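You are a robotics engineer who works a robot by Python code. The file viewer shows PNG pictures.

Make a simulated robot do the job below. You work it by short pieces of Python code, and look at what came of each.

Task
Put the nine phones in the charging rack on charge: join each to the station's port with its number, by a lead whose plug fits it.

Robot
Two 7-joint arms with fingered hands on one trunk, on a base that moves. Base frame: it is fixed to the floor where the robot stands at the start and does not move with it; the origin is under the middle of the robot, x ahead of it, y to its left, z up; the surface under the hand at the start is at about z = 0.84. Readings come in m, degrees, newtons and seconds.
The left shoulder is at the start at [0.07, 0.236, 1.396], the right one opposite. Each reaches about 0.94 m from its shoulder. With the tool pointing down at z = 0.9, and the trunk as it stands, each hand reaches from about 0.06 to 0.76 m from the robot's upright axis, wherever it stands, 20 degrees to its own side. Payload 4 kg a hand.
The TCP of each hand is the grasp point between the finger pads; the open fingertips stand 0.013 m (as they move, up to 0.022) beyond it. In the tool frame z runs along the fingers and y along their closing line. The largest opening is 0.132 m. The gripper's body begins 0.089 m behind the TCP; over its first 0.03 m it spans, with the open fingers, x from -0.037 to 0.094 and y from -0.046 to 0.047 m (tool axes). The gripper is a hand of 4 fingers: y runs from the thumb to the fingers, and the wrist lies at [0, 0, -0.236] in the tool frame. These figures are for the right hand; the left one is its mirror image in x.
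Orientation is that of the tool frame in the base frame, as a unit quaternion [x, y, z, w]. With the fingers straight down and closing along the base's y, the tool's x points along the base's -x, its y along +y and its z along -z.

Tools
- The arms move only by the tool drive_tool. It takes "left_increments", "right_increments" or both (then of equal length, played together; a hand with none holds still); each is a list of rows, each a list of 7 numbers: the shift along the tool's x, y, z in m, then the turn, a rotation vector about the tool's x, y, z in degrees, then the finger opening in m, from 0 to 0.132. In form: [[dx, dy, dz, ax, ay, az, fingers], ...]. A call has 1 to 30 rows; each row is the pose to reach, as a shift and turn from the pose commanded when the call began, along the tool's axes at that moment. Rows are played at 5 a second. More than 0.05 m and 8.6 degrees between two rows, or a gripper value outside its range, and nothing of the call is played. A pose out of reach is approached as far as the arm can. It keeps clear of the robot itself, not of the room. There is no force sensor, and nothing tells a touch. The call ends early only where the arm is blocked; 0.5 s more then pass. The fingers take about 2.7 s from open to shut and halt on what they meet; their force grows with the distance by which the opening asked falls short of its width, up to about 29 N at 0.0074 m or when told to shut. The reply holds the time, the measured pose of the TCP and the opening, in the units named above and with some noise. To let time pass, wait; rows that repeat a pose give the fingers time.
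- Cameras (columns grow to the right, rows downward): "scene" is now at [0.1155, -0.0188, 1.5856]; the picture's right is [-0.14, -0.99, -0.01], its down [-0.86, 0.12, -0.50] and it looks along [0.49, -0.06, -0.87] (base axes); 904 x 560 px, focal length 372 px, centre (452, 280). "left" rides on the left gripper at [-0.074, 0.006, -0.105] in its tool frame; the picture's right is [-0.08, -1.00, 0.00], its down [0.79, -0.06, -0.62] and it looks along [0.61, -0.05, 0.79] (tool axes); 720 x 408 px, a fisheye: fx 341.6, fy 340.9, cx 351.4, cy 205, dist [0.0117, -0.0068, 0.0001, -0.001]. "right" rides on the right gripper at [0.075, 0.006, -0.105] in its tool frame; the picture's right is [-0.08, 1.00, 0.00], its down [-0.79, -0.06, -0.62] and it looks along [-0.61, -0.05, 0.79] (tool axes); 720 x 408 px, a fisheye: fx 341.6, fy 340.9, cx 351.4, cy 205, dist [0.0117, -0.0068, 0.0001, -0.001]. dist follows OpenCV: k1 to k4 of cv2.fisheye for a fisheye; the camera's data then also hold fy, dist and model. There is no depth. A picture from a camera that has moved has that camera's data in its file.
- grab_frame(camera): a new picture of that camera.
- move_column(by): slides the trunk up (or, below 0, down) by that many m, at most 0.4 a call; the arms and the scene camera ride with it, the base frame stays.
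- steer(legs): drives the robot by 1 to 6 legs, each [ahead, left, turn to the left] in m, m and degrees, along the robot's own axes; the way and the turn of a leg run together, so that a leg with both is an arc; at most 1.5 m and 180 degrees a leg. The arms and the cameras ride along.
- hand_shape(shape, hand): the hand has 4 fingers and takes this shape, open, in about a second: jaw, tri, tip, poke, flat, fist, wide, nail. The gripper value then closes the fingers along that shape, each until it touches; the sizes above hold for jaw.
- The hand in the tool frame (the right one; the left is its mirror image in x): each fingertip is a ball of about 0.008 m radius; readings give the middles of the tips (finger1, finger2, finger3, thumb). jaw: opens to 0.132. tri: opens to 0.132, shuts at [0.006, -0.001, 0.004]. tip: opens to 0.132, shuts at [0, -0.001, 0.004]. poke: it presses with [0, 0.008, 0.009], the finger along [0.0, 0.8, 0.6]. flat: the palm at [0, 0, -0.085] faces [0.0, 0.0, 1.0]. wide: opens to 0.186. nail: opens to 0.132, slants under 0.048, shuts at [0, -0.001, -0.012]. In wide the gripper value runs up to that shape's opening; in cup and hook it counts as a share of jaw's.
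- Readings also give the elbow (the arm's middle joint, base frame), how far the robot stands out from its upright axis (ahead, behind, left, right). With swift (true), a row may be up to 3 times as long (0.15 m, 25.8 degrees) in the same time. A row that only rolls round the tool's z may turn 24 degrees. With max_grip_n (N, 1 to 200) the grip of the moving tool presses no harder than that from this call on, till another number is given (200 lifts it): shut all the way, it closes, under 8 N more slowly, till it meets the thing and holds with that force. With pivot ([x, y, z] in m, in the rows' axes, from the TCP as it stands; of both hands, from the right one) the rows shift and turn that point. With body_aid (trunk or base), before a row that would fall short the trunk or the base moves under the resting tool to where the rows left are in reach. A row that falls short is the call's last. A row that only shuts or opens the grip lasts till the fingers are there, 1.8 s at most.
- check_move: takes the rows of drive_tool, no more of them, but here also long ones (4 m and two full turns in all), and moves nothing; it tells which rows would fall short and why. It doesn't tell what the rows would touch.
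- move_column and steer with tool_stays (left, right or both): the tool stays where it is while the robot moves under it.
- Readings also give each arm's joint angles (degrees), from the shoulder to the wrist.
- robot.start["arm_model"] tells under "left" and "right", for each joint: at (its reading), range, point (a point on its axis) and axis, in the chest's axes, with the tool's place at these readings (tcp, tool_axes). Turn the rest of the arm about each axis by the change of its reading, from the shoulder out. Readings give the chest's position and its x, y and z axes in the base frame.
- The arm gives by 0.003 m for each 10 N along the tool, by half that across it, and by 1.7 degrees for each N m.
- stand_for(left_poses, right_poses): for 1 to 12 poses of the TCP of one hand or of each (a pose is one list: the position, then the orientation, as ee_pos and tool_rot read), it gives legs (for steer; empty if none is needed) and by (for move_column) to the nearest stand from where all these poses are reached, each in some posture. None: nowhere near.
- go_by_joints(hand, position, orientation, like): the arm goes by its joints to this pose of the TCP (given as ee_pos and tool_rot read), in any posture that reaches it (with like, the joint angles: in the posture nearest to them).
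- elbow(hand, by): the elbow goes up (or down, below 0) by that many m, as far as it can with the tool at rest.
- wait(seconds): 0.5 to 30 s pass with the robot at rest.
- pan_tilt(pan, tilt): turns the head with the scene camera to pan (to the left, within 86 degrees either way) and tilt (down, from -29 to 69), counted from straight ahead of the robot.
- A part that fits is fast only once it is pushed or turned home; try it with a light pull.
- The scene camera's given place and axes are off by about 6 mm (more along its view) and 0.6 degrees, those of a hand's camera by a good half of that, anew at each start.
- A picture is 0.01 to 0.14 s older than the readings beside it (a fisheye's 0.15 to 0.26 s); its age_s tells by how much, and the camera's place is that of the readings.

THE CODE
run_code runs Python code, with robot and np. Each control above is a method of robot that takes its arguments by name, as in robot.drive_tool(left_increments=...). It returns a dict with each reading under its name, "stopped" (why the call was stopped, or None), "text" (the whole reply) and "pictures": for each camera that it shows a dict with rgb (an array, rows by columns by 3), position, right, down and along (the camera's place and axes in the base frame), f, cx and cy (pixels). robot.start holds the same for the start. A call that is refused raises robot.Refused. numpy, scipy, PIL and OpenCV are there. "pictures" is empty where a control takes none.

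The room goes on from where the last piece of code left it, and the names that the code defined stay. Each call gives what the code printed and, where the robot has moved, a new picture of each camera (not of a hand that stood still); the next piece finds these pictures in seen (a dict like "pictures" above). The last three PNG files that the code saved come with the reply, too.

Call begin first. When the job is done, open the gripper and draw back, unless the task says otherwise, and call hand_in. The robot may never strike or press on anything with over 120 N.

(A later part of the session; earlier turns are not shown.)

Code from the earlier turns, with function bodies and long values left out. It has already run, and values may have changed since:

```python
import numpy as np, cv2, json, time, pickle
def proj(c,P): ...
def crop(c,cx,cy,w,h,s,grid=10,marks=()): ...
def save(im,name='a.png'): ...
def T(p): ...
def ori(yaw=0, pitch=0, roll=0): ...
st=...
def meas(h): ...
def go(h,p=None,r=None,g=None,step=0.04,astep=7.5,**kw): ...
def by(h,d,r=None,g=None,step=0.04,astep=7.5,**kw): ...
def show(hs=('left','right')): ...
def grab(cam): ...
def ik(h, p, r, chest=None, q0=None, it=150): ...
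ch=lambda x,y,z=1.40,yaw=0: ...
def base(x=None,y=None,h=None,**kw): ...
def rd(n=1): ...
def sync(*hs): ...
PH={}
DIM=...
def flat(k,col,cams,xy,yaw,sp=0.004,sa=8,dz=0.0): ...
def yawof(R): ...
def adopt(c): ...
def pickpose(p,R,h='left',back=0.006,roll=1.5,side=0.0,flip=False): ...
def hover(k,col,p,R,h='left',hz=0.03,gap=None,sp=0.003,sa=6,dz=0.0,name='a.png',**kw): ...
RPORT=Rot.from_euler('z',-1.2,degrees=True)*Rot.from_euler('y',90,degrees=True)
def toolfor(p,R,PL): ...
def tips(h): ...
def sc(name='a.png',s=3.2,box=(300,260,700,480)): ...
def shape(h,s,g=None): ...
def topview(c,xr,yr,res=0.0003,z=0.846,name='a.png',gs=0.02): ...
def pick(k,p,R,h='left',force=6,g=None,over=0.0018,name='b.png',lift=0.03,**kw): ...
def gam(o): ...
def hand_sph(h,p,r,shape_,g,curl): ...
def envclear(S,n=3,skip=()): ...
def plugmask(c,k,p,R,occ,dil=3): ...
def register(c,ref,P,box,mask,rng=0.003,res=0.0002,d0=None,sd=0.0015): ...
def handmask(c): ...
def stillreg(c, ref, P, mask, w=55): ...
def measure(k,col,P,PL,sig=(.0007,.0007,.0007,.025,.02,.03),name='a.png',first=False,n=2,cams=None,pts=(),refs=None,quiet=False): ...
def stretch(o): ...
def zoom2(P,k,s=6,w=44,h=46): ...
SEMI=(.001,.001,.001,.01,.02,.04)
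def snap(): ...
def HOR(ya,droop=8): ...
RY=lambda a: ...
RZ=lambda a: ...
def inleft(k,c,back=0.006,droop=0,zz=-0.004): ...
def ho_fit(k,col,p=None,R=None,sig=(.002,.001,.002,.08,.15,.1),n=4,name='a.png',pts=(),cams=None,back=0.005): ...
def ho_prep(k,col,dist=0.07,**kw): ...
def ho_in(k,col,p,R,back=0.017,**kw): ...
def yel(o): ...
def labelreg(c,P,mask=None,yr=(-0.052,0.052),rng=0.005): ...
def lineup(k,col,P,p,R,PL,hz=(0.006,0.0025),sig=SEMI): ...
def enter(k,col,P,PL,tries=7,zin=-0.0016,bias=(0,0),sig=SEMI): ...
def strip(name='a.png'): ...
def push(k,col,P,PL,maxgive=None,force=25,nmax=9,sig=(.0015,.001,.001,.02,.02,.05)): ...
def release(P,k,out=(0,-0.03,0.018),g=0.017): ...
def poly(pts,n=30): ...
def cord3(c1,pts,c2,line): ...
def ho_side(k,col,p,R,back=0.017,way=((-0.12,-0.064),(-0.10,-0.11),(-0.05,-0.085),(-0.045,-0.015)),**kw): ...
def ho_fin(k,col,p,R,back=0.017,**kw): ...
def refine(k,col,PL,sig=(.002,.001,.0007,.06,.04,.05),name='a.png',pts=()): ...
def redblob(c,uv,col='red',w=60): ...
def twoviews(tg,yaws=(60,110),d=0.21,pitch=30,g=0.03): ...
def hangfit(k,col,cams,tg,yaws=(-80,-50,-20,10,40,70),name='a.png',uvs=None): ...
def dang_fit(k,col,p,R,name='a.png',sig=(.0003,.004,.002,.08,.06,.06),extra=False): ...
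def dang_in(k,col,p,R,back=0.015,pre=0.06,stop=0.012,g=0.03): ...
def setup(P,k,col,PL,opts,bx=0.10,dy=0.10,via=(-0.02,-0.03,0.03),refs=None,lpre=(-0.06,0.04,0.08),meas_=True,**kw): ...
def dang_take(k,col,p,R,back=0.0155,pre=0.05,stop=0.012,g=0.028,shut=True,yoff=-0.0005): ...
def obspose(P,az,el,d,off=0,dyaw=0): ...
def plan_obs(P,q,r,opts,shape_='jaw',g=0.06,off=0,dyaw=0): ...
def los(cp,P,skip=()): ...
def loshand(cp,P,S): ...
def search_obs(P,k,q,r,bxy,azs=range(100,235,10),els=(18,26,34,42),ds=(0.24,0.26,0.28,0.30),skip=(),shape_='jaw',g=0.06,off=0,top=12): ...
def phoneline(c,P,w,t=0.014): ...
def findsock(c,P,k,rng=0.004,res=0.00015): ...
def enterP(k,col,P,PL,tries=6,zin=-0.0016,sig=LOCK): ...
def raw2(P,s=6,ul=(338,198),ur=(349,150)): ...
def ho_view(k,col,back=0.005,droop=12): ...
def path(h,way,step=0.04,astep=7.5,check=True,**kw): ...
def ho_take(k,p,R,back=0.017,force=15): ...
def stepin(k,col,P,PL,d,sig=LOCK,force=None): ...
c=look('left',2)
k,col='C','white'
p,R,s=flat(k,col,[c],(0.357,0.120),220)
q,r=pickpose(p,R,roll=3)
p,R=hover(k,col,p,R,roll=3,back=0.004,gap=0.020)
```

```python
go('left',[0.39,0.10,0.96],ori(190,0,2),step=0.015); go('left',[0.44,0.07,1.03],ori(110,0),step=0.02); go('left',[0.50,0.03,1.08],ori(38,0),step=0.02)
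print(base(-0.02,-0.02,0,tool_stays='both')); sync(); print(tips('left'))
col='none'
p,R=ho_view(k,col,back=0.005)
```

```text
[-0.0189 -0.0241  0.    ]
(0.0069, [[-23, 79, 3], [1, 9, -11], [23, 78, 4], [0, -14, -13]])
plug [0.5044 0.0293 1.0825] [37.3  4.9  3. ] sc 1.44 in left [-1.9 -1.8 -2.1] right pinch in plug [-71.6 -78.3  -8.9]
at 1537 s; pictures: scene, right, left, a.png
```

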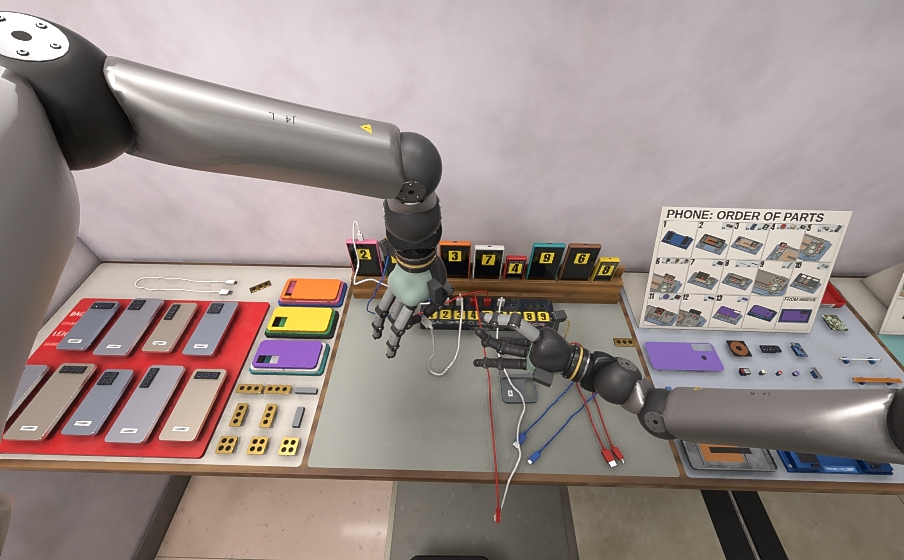

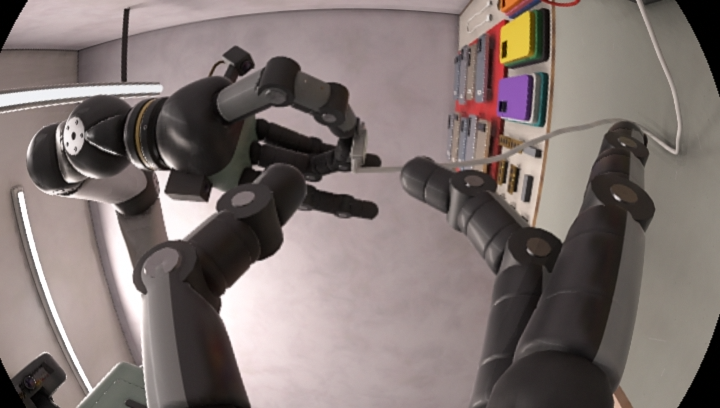

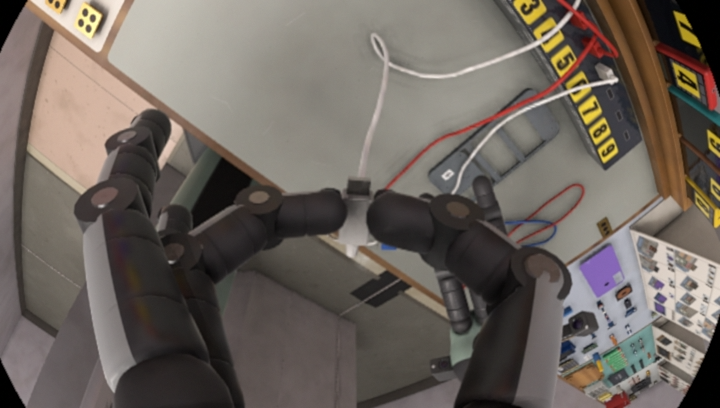

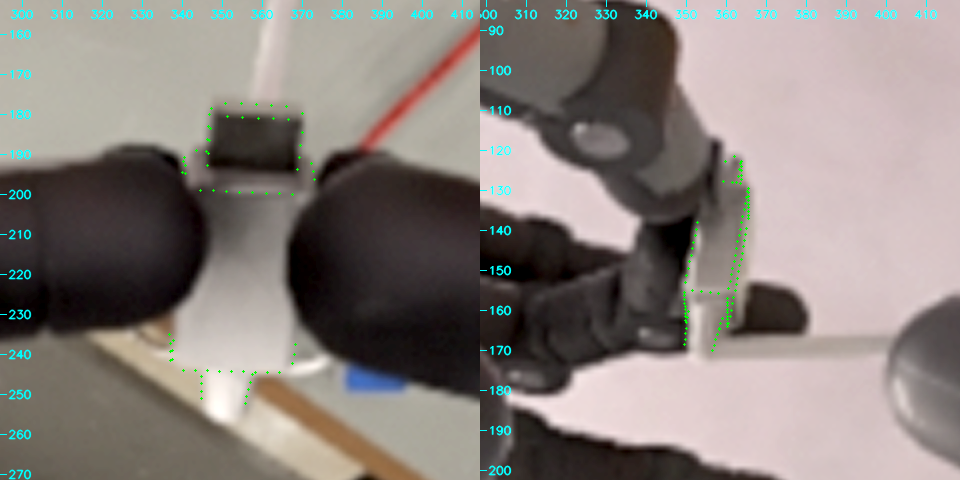

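```python
b=0.017
p,R=ho_side(k,col,p,R,back=b,way=((-0.05,-0.075),(-0.034,-0.022)),name='b.png')
p,R=ho_fin(k,col,p,R,back=b)
```

```text
plug [0.5037 0.0294 1.0809] [37.9  4.8 -0.6] sc 1.39 in left [-1.3 -1.8 -1.3] right pinch in plug [-33.8 -23.5  -1. ]
plug [0.5034 0.0291 1.0816] [39.   2.4 -1.6] sc 1.28 in left [-0.7 -1.9 -2.1] right pinch in plug [-15.9   0.5   0.2]
at 1542 s; pictures: scene, right, b.png, a.png
```

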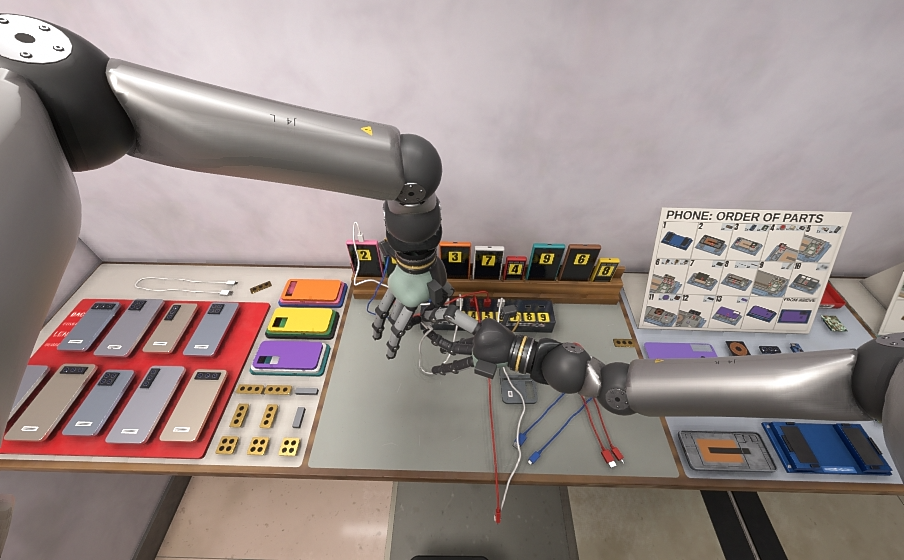

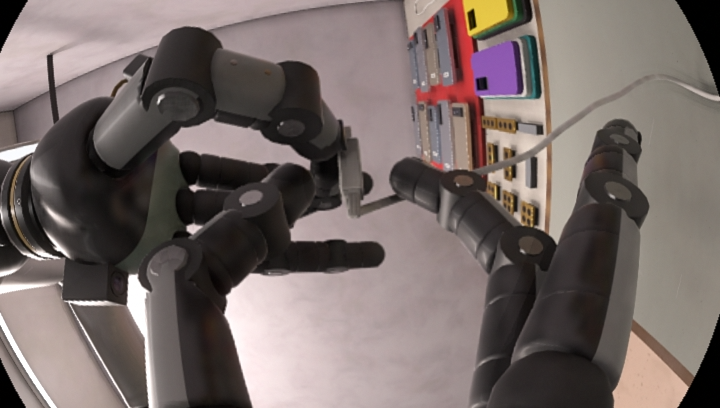

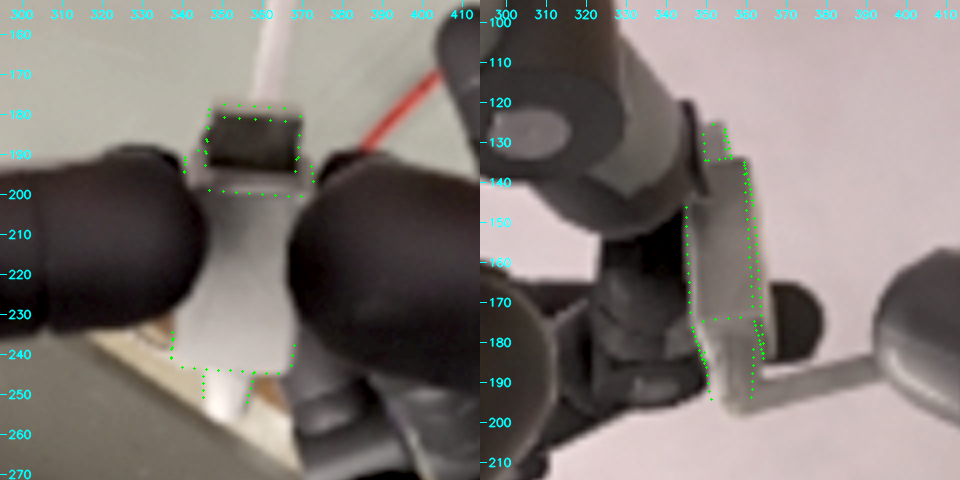

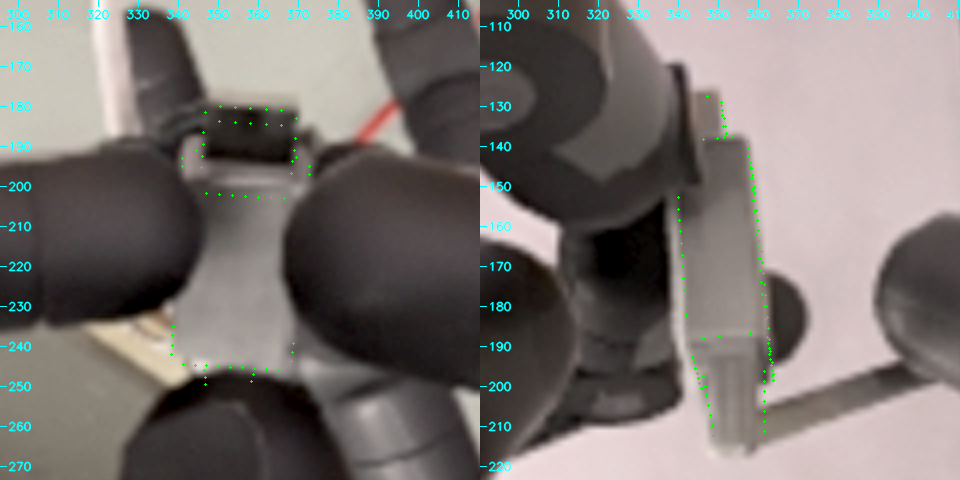

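```python
PL=ho_take(k,p,R,back=b)
PL=refine(k,col,PL,sig=(.002,.0015,.001,.1,.05,.02))
```

```text
(0.0122, [[23, 80, 3], [0, 8, 3], [-23, 79, 4], [0, -12, 2]])
sc 0.51 pinch/plug [-15.8   1.7  -0.8] turn [ 0.4  6.3 -0.9] axis in tool [0.5  0.04 0.87]
at 1549 s; pictures: scene, right, left, a.png
```

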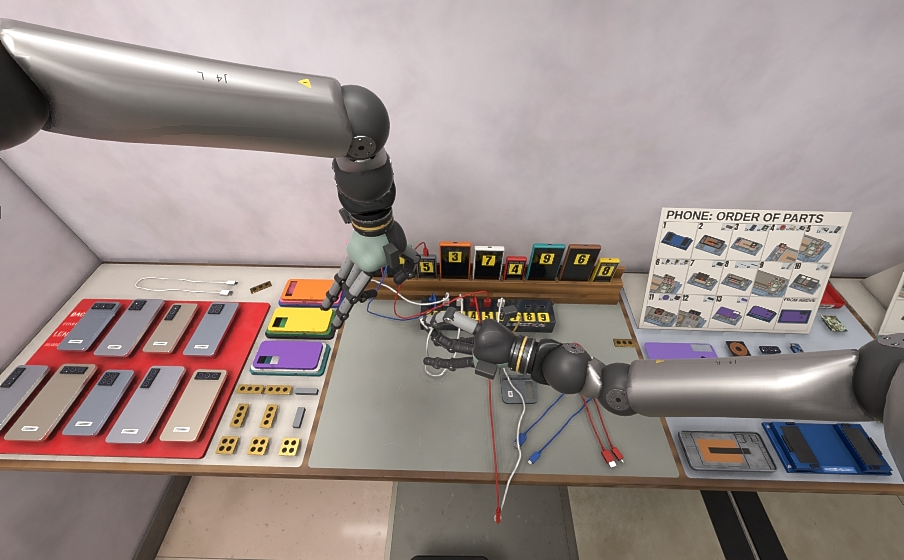

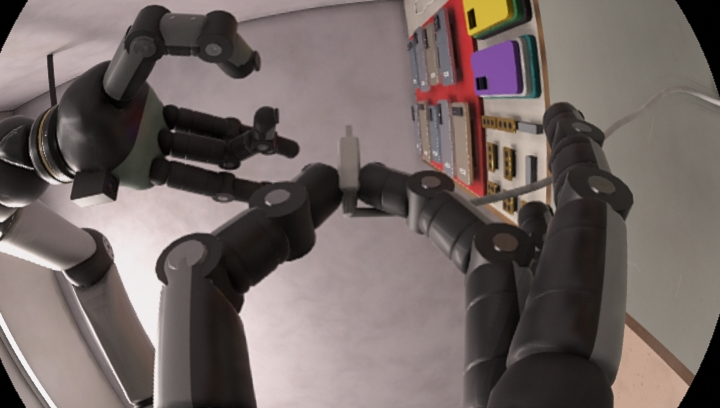

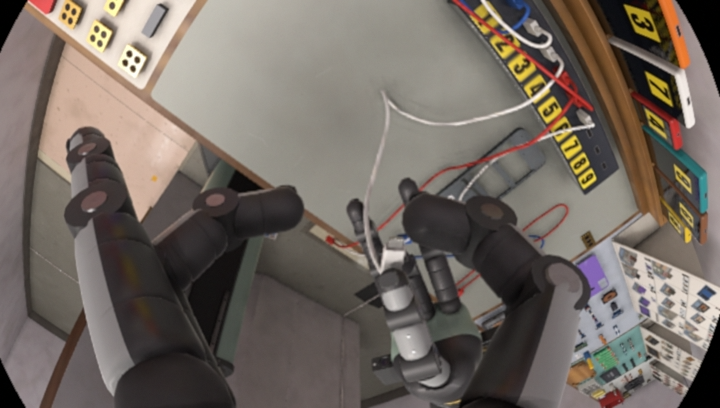

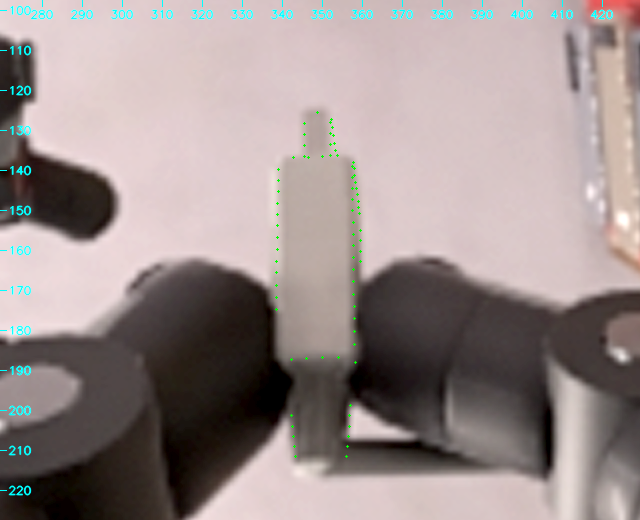

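```python
P=PH[3].copy(); st.Rt=RPORT
q,r=toolfor(P+[0,0,DIM[k]['l']+0.015],st.Rt,PL)
print(q,envclear(hand_sph('right',q-[0,0,DIM[k]['l']+0.016],r,'tip',0.016,None),4))
print(ik('right',q,r,ch(0.14,P[1]+0.07,1.4)))
search_obs(P,k,q,r,(0.14,P[1]+0.07),azs=range(120,171,8),els=(26,32,38),skip=('ph3',))
```

```text
[ 0.7659 -0.0324  1.0682] [(8, 'ph3'), (46, 'ph7'), (56, 'wall'), (59, 'plug_ph5')]
(array([  94.,   33., -108.,   82.,  -49.,   22.,  -33.]), 0.0, 35)
az el d hands env los_hand los_env cord los_cord sin ik
(120, 26, 0.24, 17, 30, 8, 49, 21, 21, np.float64(0.59), (0.0, 32))
(120, 32, 0.24, 17, 40, 6, 52, 26, 29, np.float64(0.59), (0.0, 28))
(120, 38, 0.24, 16, 51, 5, 55, 32, 35, np.float64(0.59), (0.0, 25))
(128, 26, 0.26, 23, 44, 7, 52, 25, 29, np.float64(0.7), (0.0, 31))
(128, 32, 0.26, 24, 53, 5, 55, 33, 36, np.float64(0.7), (0.0, 27))
(128, 38, 0.26, 23, 62, 4, 57, 42, 42, np.float64(0.7), (0.0, 25))
(136, 26, 0.26, 16, 58, 6, 56, 18, 40, np.float64(0.79), (0.0, 29))
(136, 32, 0.26, 16, 64, 4, 57, 28, 45, np.float64(0.79), (0.0, 26))
(136, 38, 0.26, 15, 71, 3, 57, 39, 49, np.float64(0.79), (0.0, 24))
(144, 26, 0.28, 29, 86, 5, 56, 35, 51, np.float64(0.87), (0.0, 26))
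(144, 32, 0.28, 30, 91, 4, 56, 43, 54, np.float64(0.87), (0.0, 24))
(152, 26, 0.28, 23, 103, 5, 55, 43, 62, np.float64(0.93), (0.0, 24))
(152, 32, 0.28, 27, 105, 3, 55, 49, 63, np.float64(0.93), (0.0, 23))
at 1549 s; pictures: none, as the robot has not moved
```

```python
pl,rl=obspose(P+[0,0,0.012],144,30,0.28); sync()
print(pl)
go('left',[0.52,0.20,1.22],ori(90,0),step=0.03); shape('left','jaw',0.06); go('left',pl+[-0.06,0.04,0.06],rl,step=0.03)
go('right',[0.56,-0.01,1.13],r,step=0.02)
print(base(0.14,P[1]+0.07,0,tool_stays='both')); sync()
path('right',[(q+[-0.06,0,0.07],r,None),(q+[-0.005,0,0.04],r,None)],step=0.015)
go('left',pl,rl,step=0.02); show(); c=look('left'); c=grab('right')
```

```text
[0.6613 0.0521 1.1094]
[0.1399 0.0372 0.1   ]
left T [0.6608 0.0534 1.1065] err mm [-0.6  1.4 -2.9] deg [-0.  -0.1  0.2] gap 0.0597 J [103.8, 25.9, -110.7, 115.6, -57.4, -12.7, 51.2] elb [0.53 0.4  1.49]
right T [ 0.7621 -0.0312  1.1079] err mm [ 1.2  1.2 -0.3] deg [-0.4 -0.1 -0.1] gap 0.0121 J [96.1, 32.1, -106.4, 84.8, -51.1, 19.9, -29.4] elb [ 0.52 -0.35  1.44]
at 1571 s; pictures: scene, right, left
```

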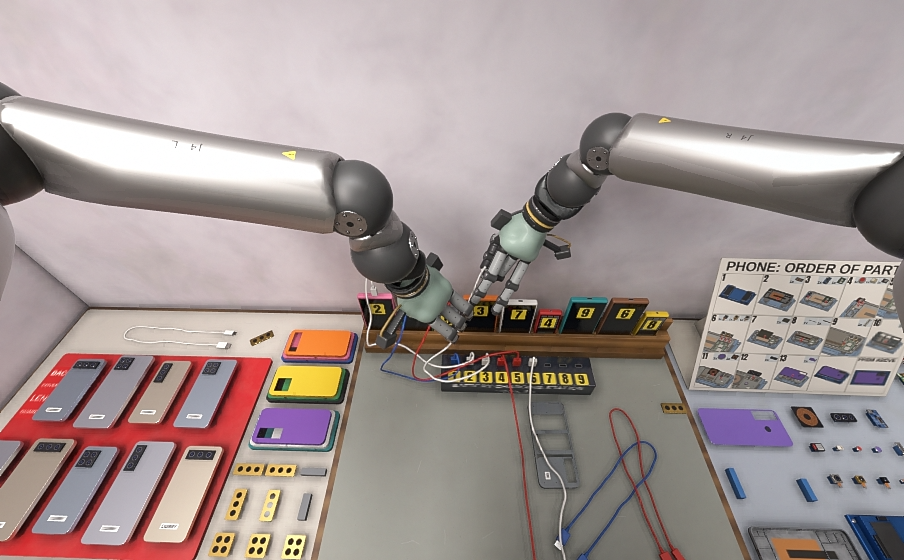

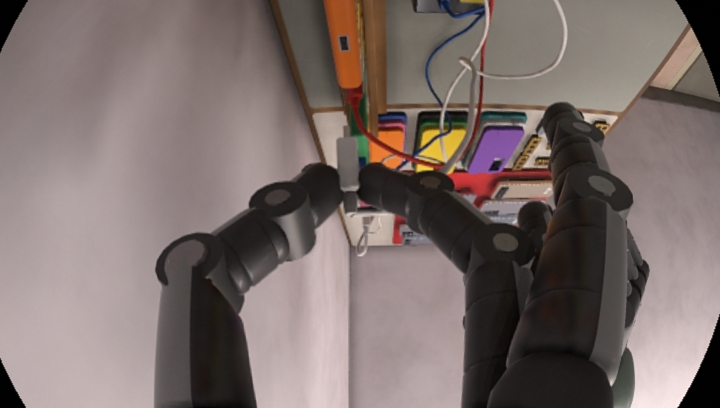

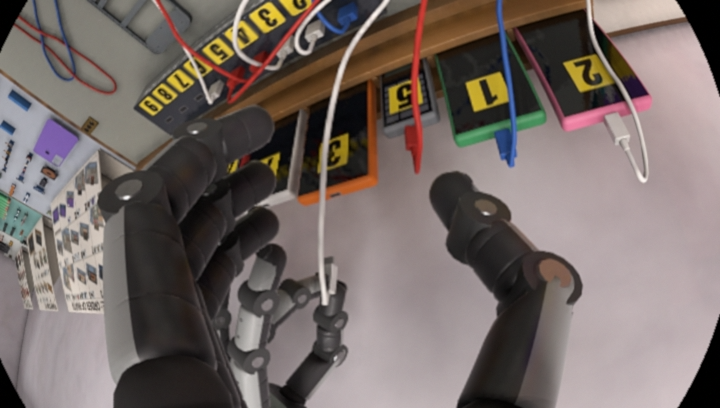

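```python
go('right',q,r,step=0.01); adopt(look('right')); st.sockuv={}
p,R,PL2=measure(k,col,P,PL,sig=(.0015,.002,.001,.12,.04,.08),first=True,n=4)
save(np.hstack([stretch(crop(c,*proj(c,P+[0,0,0.012]),90,100,5,10)) for c in st.cams]),'b.png')
```

```text
l 0.93 [ 4.8 -4.5] r 0.98 [0.7 0.8]  | sc 1.20 tip [ 2.  -0.  15.2] rot [ 0.7 -2.5  0.6] pinch/plug [-15.6   2.   -0.9] give [-0.5  0.1  0. ]
at 1577 s; pictures: scene, right, a.png, b.png
```

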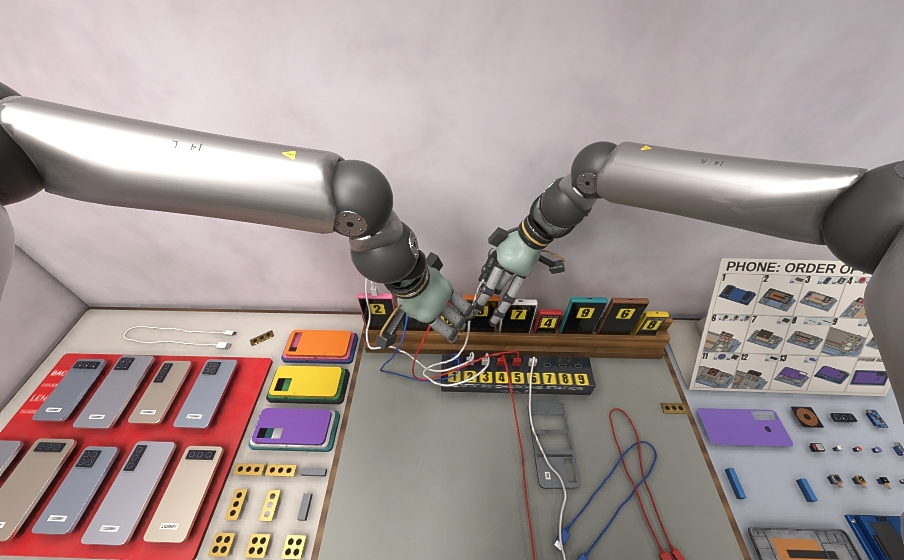

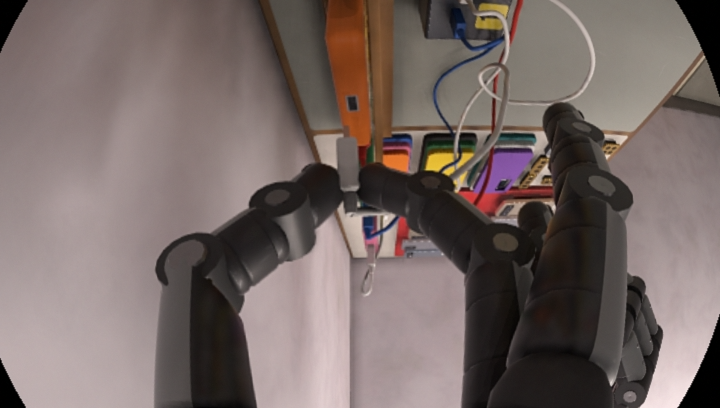

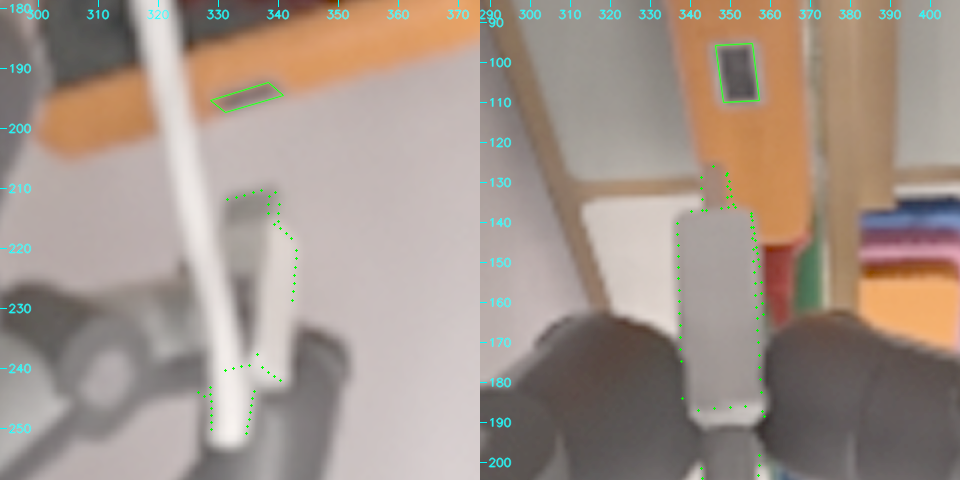

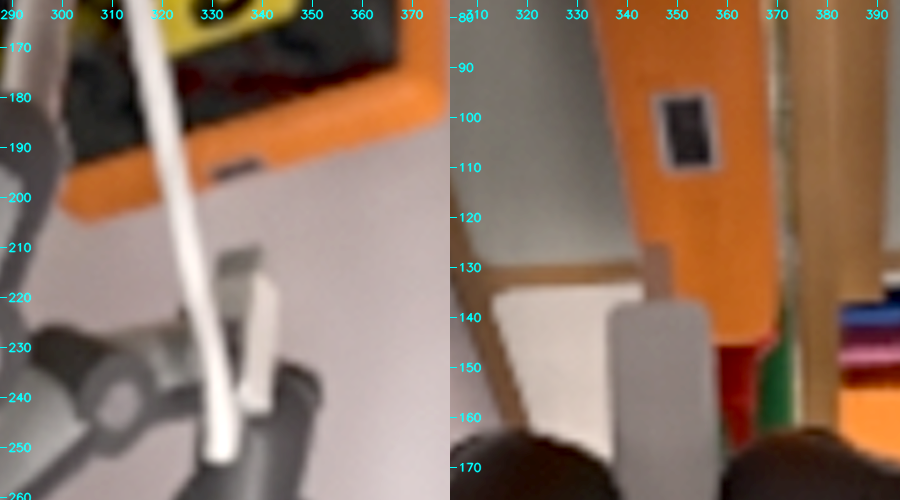

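```python
PL=PL2
p,R,PL=lineup(k,col,P,p,R,PL); strip('b.png'); save(gam(st.ov),'a.png')
```

```text
du [ 0.3 -0. ] l 0.90 [ 4.6 -4.9] r 0.96 [0.2 1.1]  | sc 1.15 tip [ 1.2 -0.1  5.3] rot [ 0.4 -0.5  0.1] pinch/plug [-16.    2.1  -0.9] give [ 1.8 -0.2 -0.6]
du [-0.5  0.1] l 0.83 [ 4.8 -4.1] r 0.81 [1.  1.1]  | sc 1.07 tip [-0.8 -0.2  2.3] rot [-1.3 -0.3  0.4] pinch/plug [-16.3   1.2  -1.1] give [-0.2 -1.2  0.7]
at 1579 s; pictures: scene, right, b.png, a.png
```

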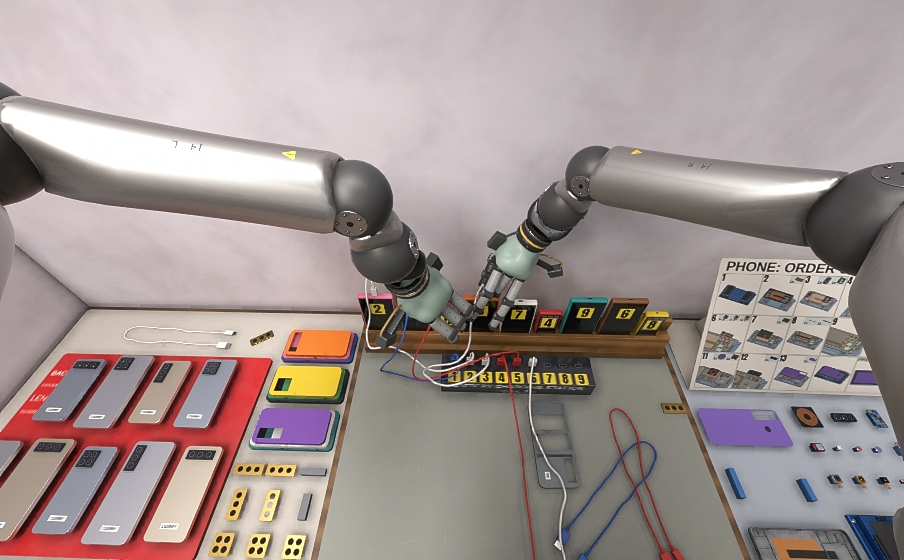

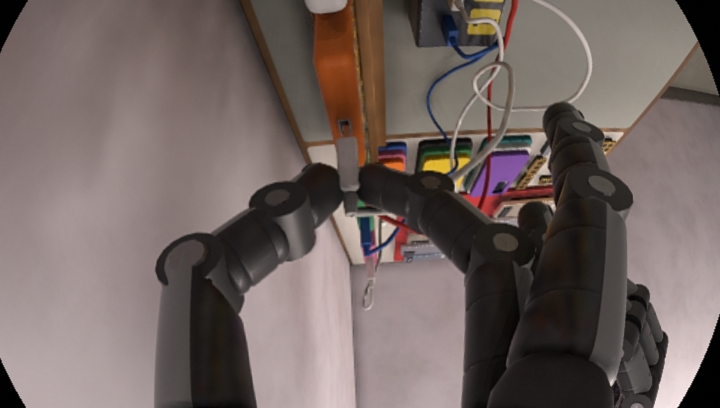

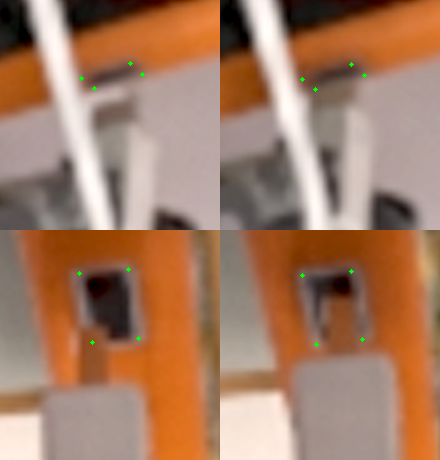

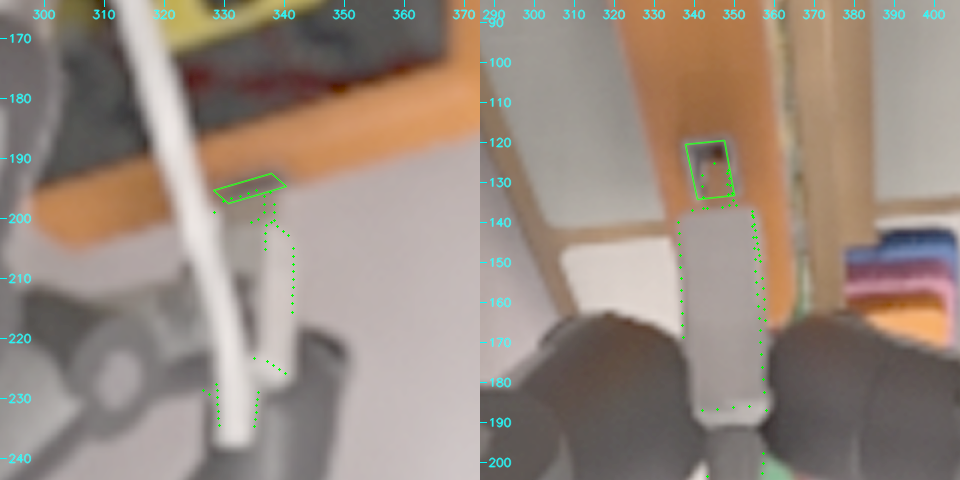

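```python
stepin(k,col,P,PL,[0.5,0.1,-1.5]); x,y,z=st.tip*1000
if abs(x)<0.9 and abs(y)<0.9: stepin(k,col,P,PL,[-0.5*x,-0.5*y,-(max(z,0)+1.8)])
strip()
```

```text
[ 0.5  0.1 -1.5] du [ 0.3 -0.2] l 0.87 [ 5. -5.] r 0.62 [-0.2  1.9]  | sc 1.09 tip [-0.3  0.5  1.1] rot [-0.5 -0.1  0.3] pinch/plug [-15.9   1.9  -0.9] give [ 1.3  0.5 -0.3]
   [ 0.2 -0.3 -2.9] du [ 0.5 -0.5] l 0.78 [ 5.3 -5.4] r 0.45 [0.7 0.8]  | sc 1.03 tip [ 0.2 -0.4 -0.5] rot [-0.4 -0.1  0.2] pinch/plug [-16.3   0.9  -1. ] give [-0.1 -0.8  0.6]
at 1581 s; pictures: scene, right, a.png
```

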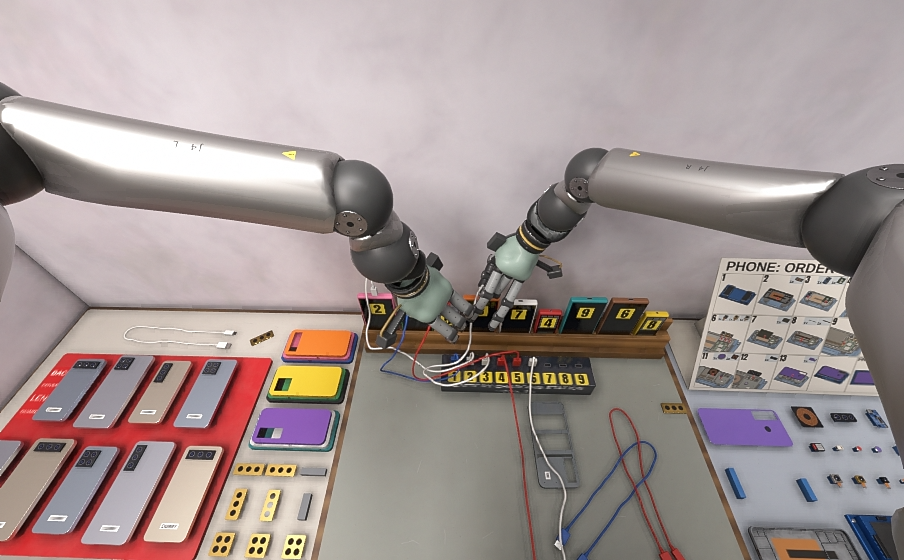

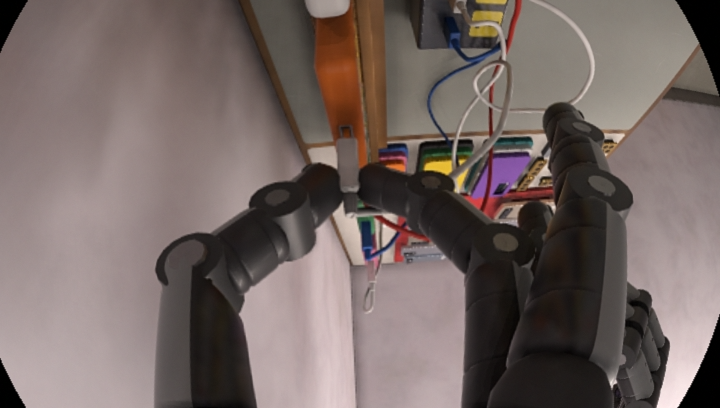

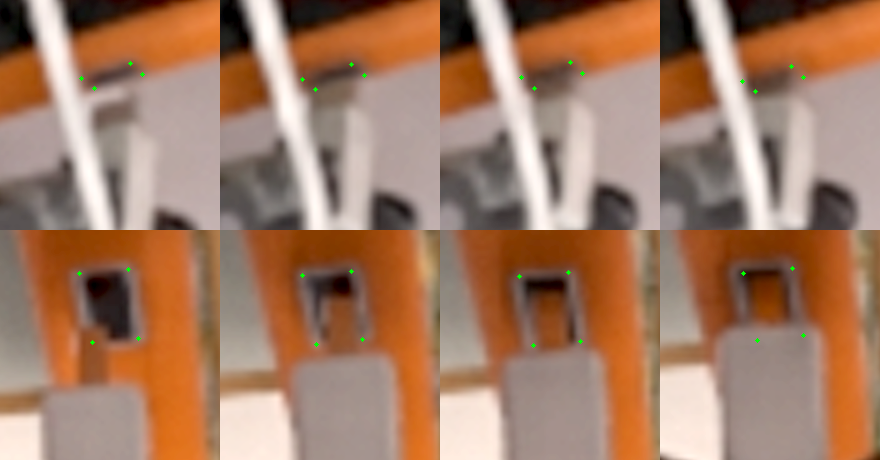

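```python
st.ims=[]
for i in range(3): stepin(k,col,P,PL,[0,0,-1.6],sig=SEMI,force=25)
strip()
```

```text
[ 0.   0.  -1.6] du [ 2.6 -1.2] l 0.53 [ 5.4 -7.3] r 0.56 [0.7 0.8]  | sc 0.95 tip [ 0.2 -2.   0.9] rot [ 1.8 -0.3  0.4] pinch/plug [-14.6   2.3  -0.5] give [ 1.3 -1.5  1.3]
   [ 0.   0.  -1.6] du [ 3.2 -1.4] l 0.47 [ 5.  -4.4] r 0.48 [0.7 0.8]  | sc 1.03 tip [ 0.3  0.7 -0.1] rot [ 1.  -0.6  0.5] pinch/plug [-14.7   2.1  -0.5] give [0.5 0.3 3. ]
   [ 0.   0.  -1.6] du [ 2.9 -1.2] l 0.53 [ 5.2 -7.5] r 0.45 [0.7 0.8]  | sc 0.92 tip [-0.5 -1.8  0. ] rot [ 1.5 -0.6  0.5] pinch/plug [-14.5   2.3  -0.4] give [-0.2 -0.8  3.5]
at 1587 s; pictures: scene, a.png
```

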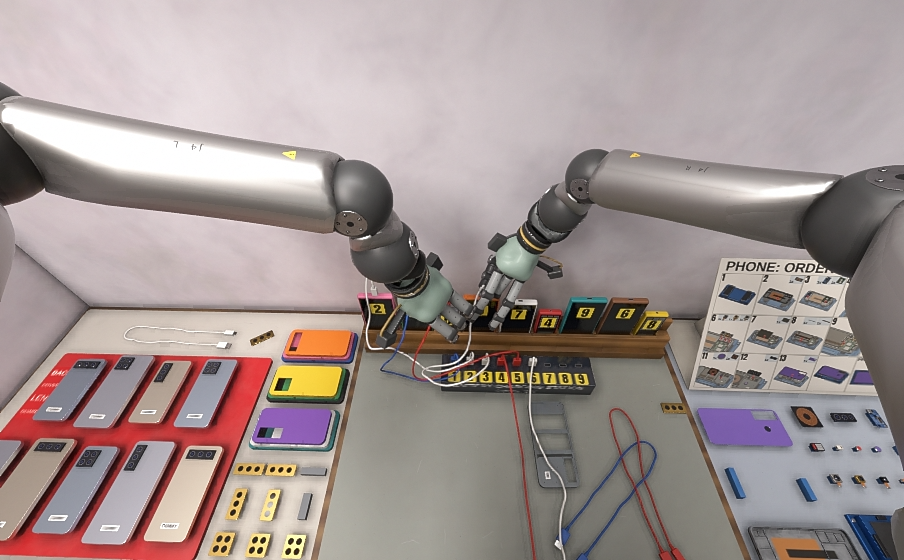

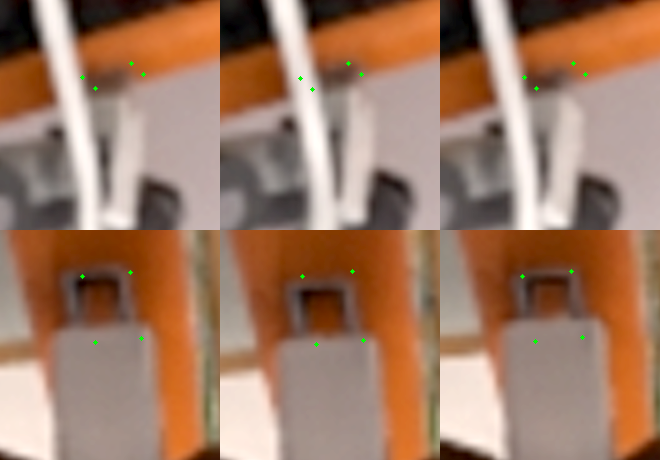

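```python
cl,cr=st.cams
ul=proj(st.ref['left'],P)
o=[stretch(crop(c,ul[0],ul[1]+5,70,60,7,10)) for c in (st.ref['left'],cl)]+[stretch(crop(cr,347,140,70,60,7,10))]
save(np.hstack(o),'a.png')
save(np.hstack([crop(c,400,170,260,160,2.8,20) for c in (st.ref['left'],cl)]),'b.png')
```

```text
at 1587 s; pictures: a.png, b.png
```

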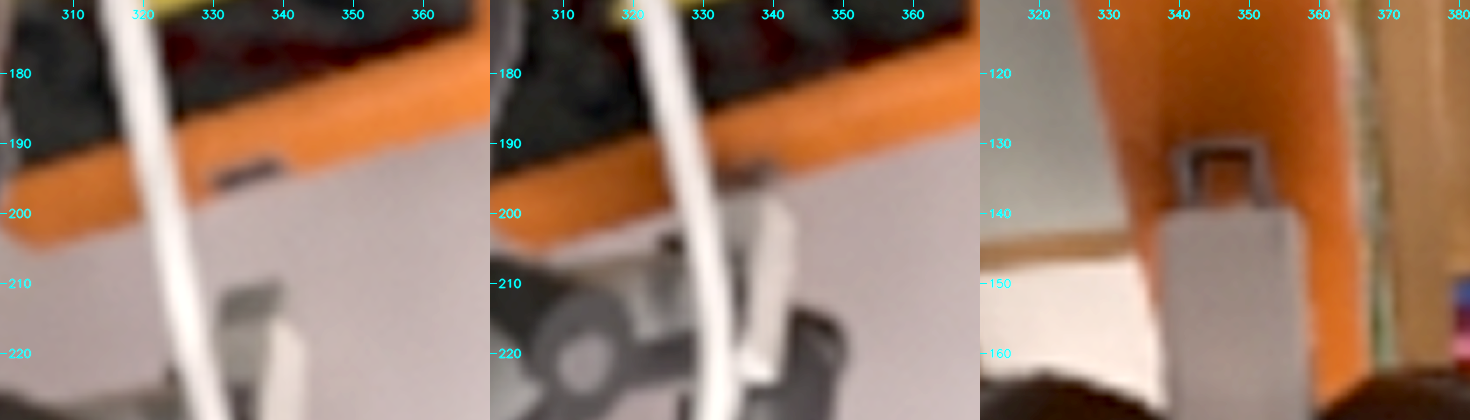

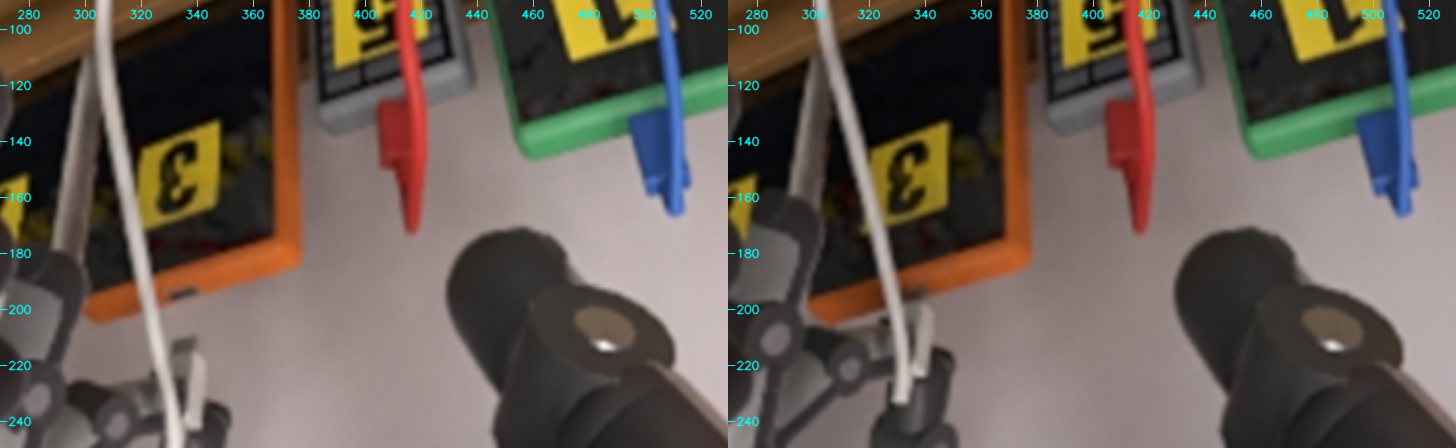

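```python
def stepin2(P,d,force=25):
    by('right',np.array(d)/1000.,max_grip_n=force); rd(); cams=[grab(h,2) for h in ('left','right')]; st.cams=cams
    st.dz=T(meas('right')[0]-st.cmd['right'][0]); ul=proj(st.ref['left'],P)
    st.ims.append(np.vstack([stretch(crop(cams[0],ul[0],ul[1]+6,44,40,6,0)),stretch(crop(cams[1],348,142,44,44,6,0))]))
    print(np.round(d,1),'give',np.round(st.dz*1000,1),'z',round(T(meas('right')[0])[2]*1000,1))
st.ims=[]
for i in range(3): stepin2(P,[0,0,-1.6])
strip()
```

```text
[ 0.   0.  -1.6] give [ 1.2 -1.4  5. ] z 1048.4
[ 0.   0.  -1.6] give [ 0.8 -0.7  5.5] z 1047.3
[ 0.   0.  -1.6] give [0.8 0.1 3.8] z 1044.0
at 1590 s; pictures: scene, right, a.png
```

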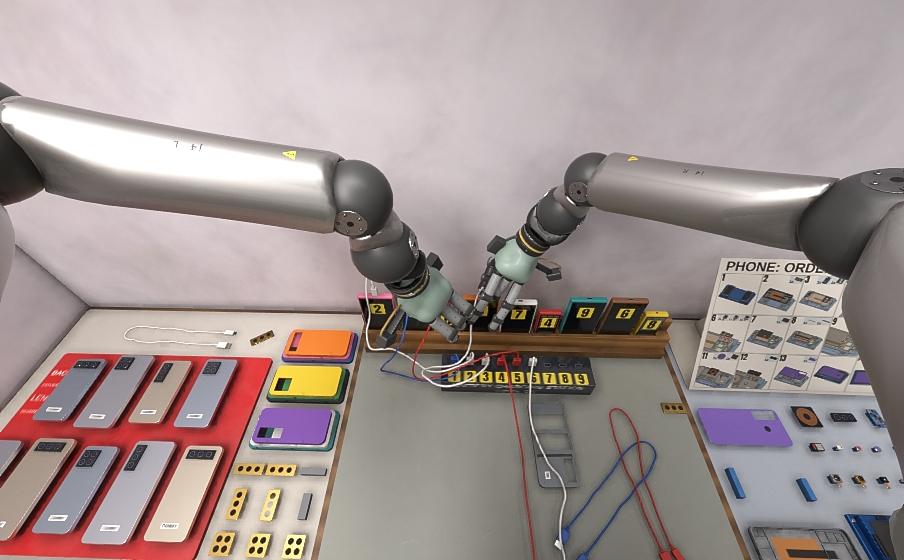

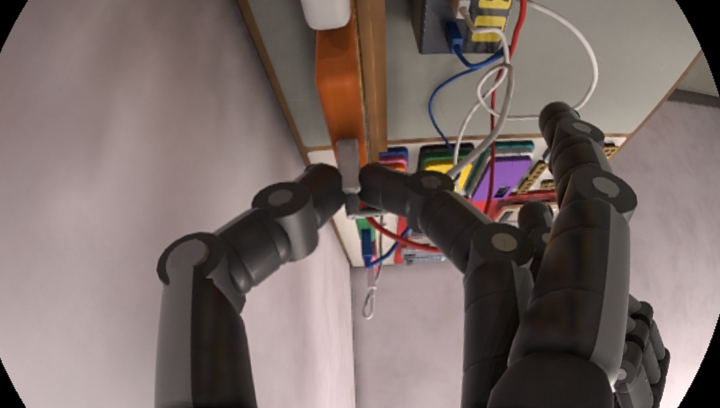

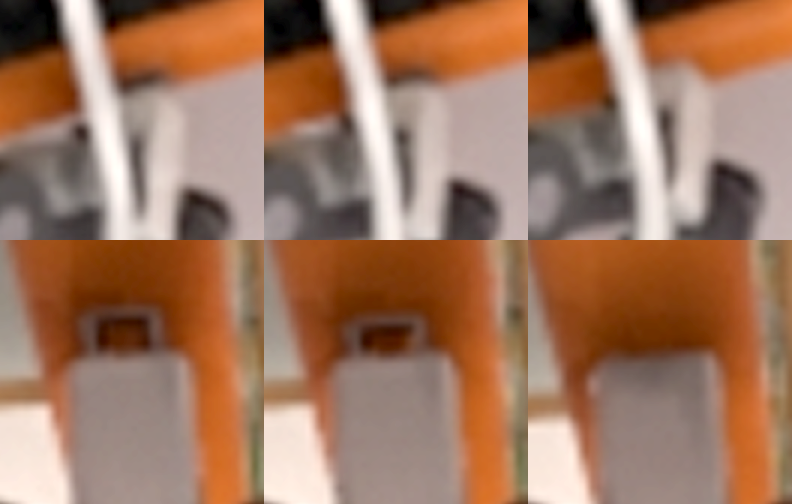

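```python
for i in range(2): stepin2(P,[0,0,-1.5])
strip()
release(P,k,out=(0,-0.018,0.028)); print(tips('right'))
```

```text
[ 0.   0.  -1.5] give [0.7 0.1 5.1] z 1043.8
[ 0.   0.  -1.5] give [ 1.4 -0.1  6.6] z 1043.8
(0.0175, [[23, 103, -12], [0, 17, 4], [-23, 104, -12], [0, -18, 4]])
at 1595 s; pictures: scene, right, a.png, b.png
```

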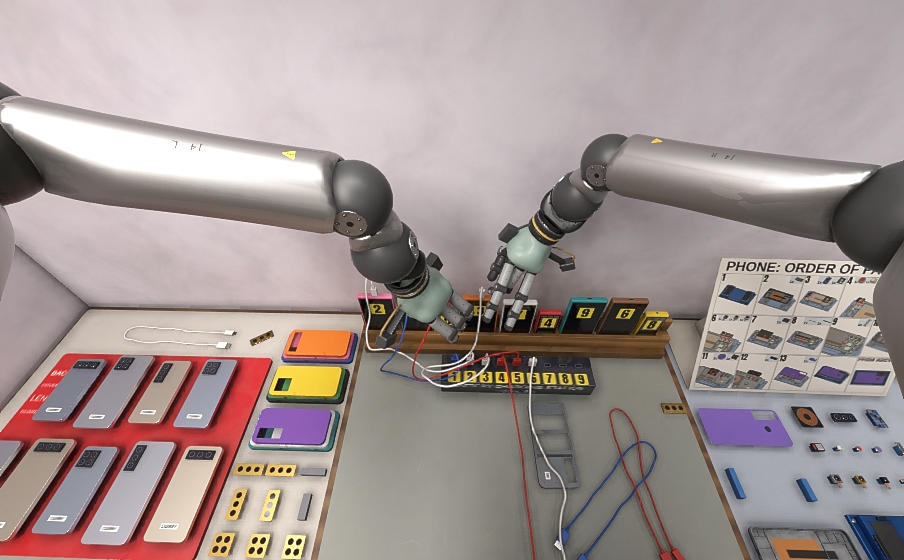

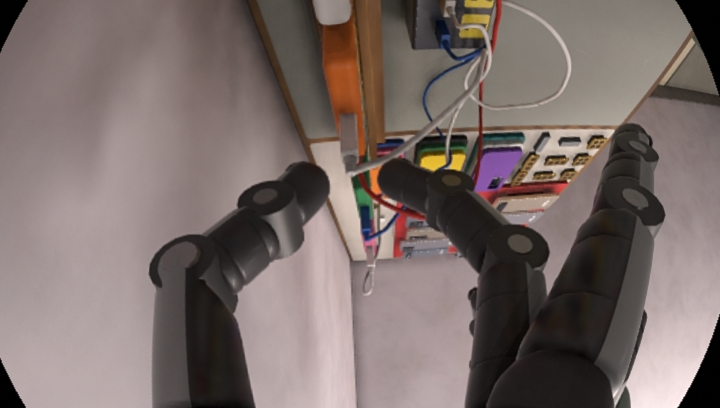

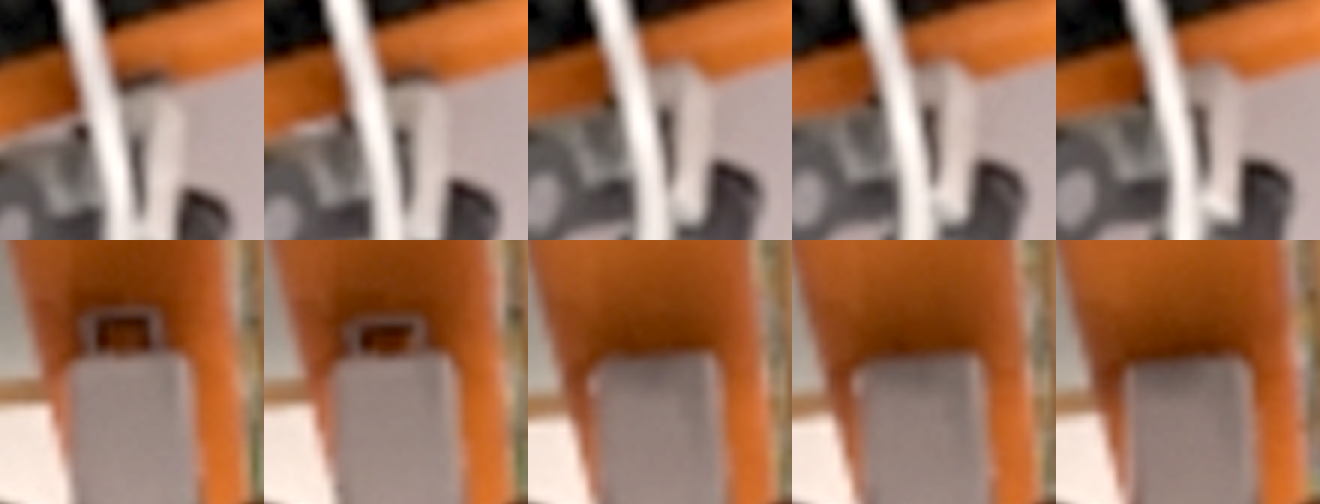

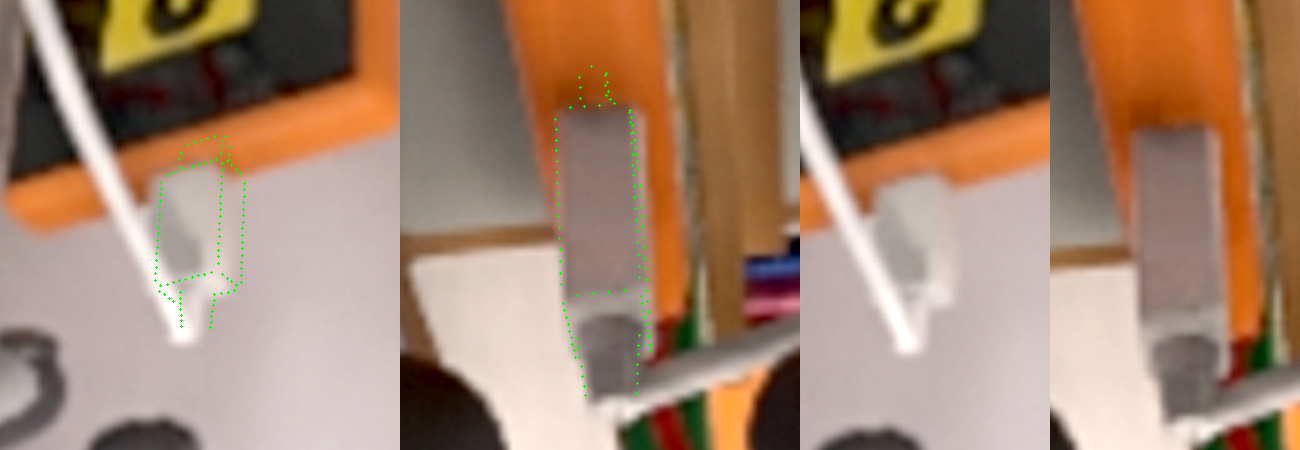

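```python
st.ph.add(3)
by('right',[-0.01,-0.03,0.05],step=0.015); by('left',[-0.06,0.03,0.07],step=0.02); by('right',[-0.08,-0.06,0.03],step=0.03)
print(base(-0.08,-0.20,0)); sync(); show()
```

```text
[-0.0768 -0.2005  0.2   ]
left T [ 0.388  -0.152   1.1733] err mm [0. 0. 0.] deg [0. 0. 0.] gap 0.0597 J [115.1, 27.8, -104.7, 135.2, -65.6, -8.6, 70.1] elb [0.28 0.18 1.55]
right T [ 0.461  -0.3774  1.1504] err mm [0. 0. 0.] deg [0. 0. 0.] gap 0.0174 J [102.5, 61.2, -103.2, 112.4, -59.8, 20.1, -30.9] elb [ 0.19 -0.72  1.46]
at 1602 s; pictures: scene, right, left
```

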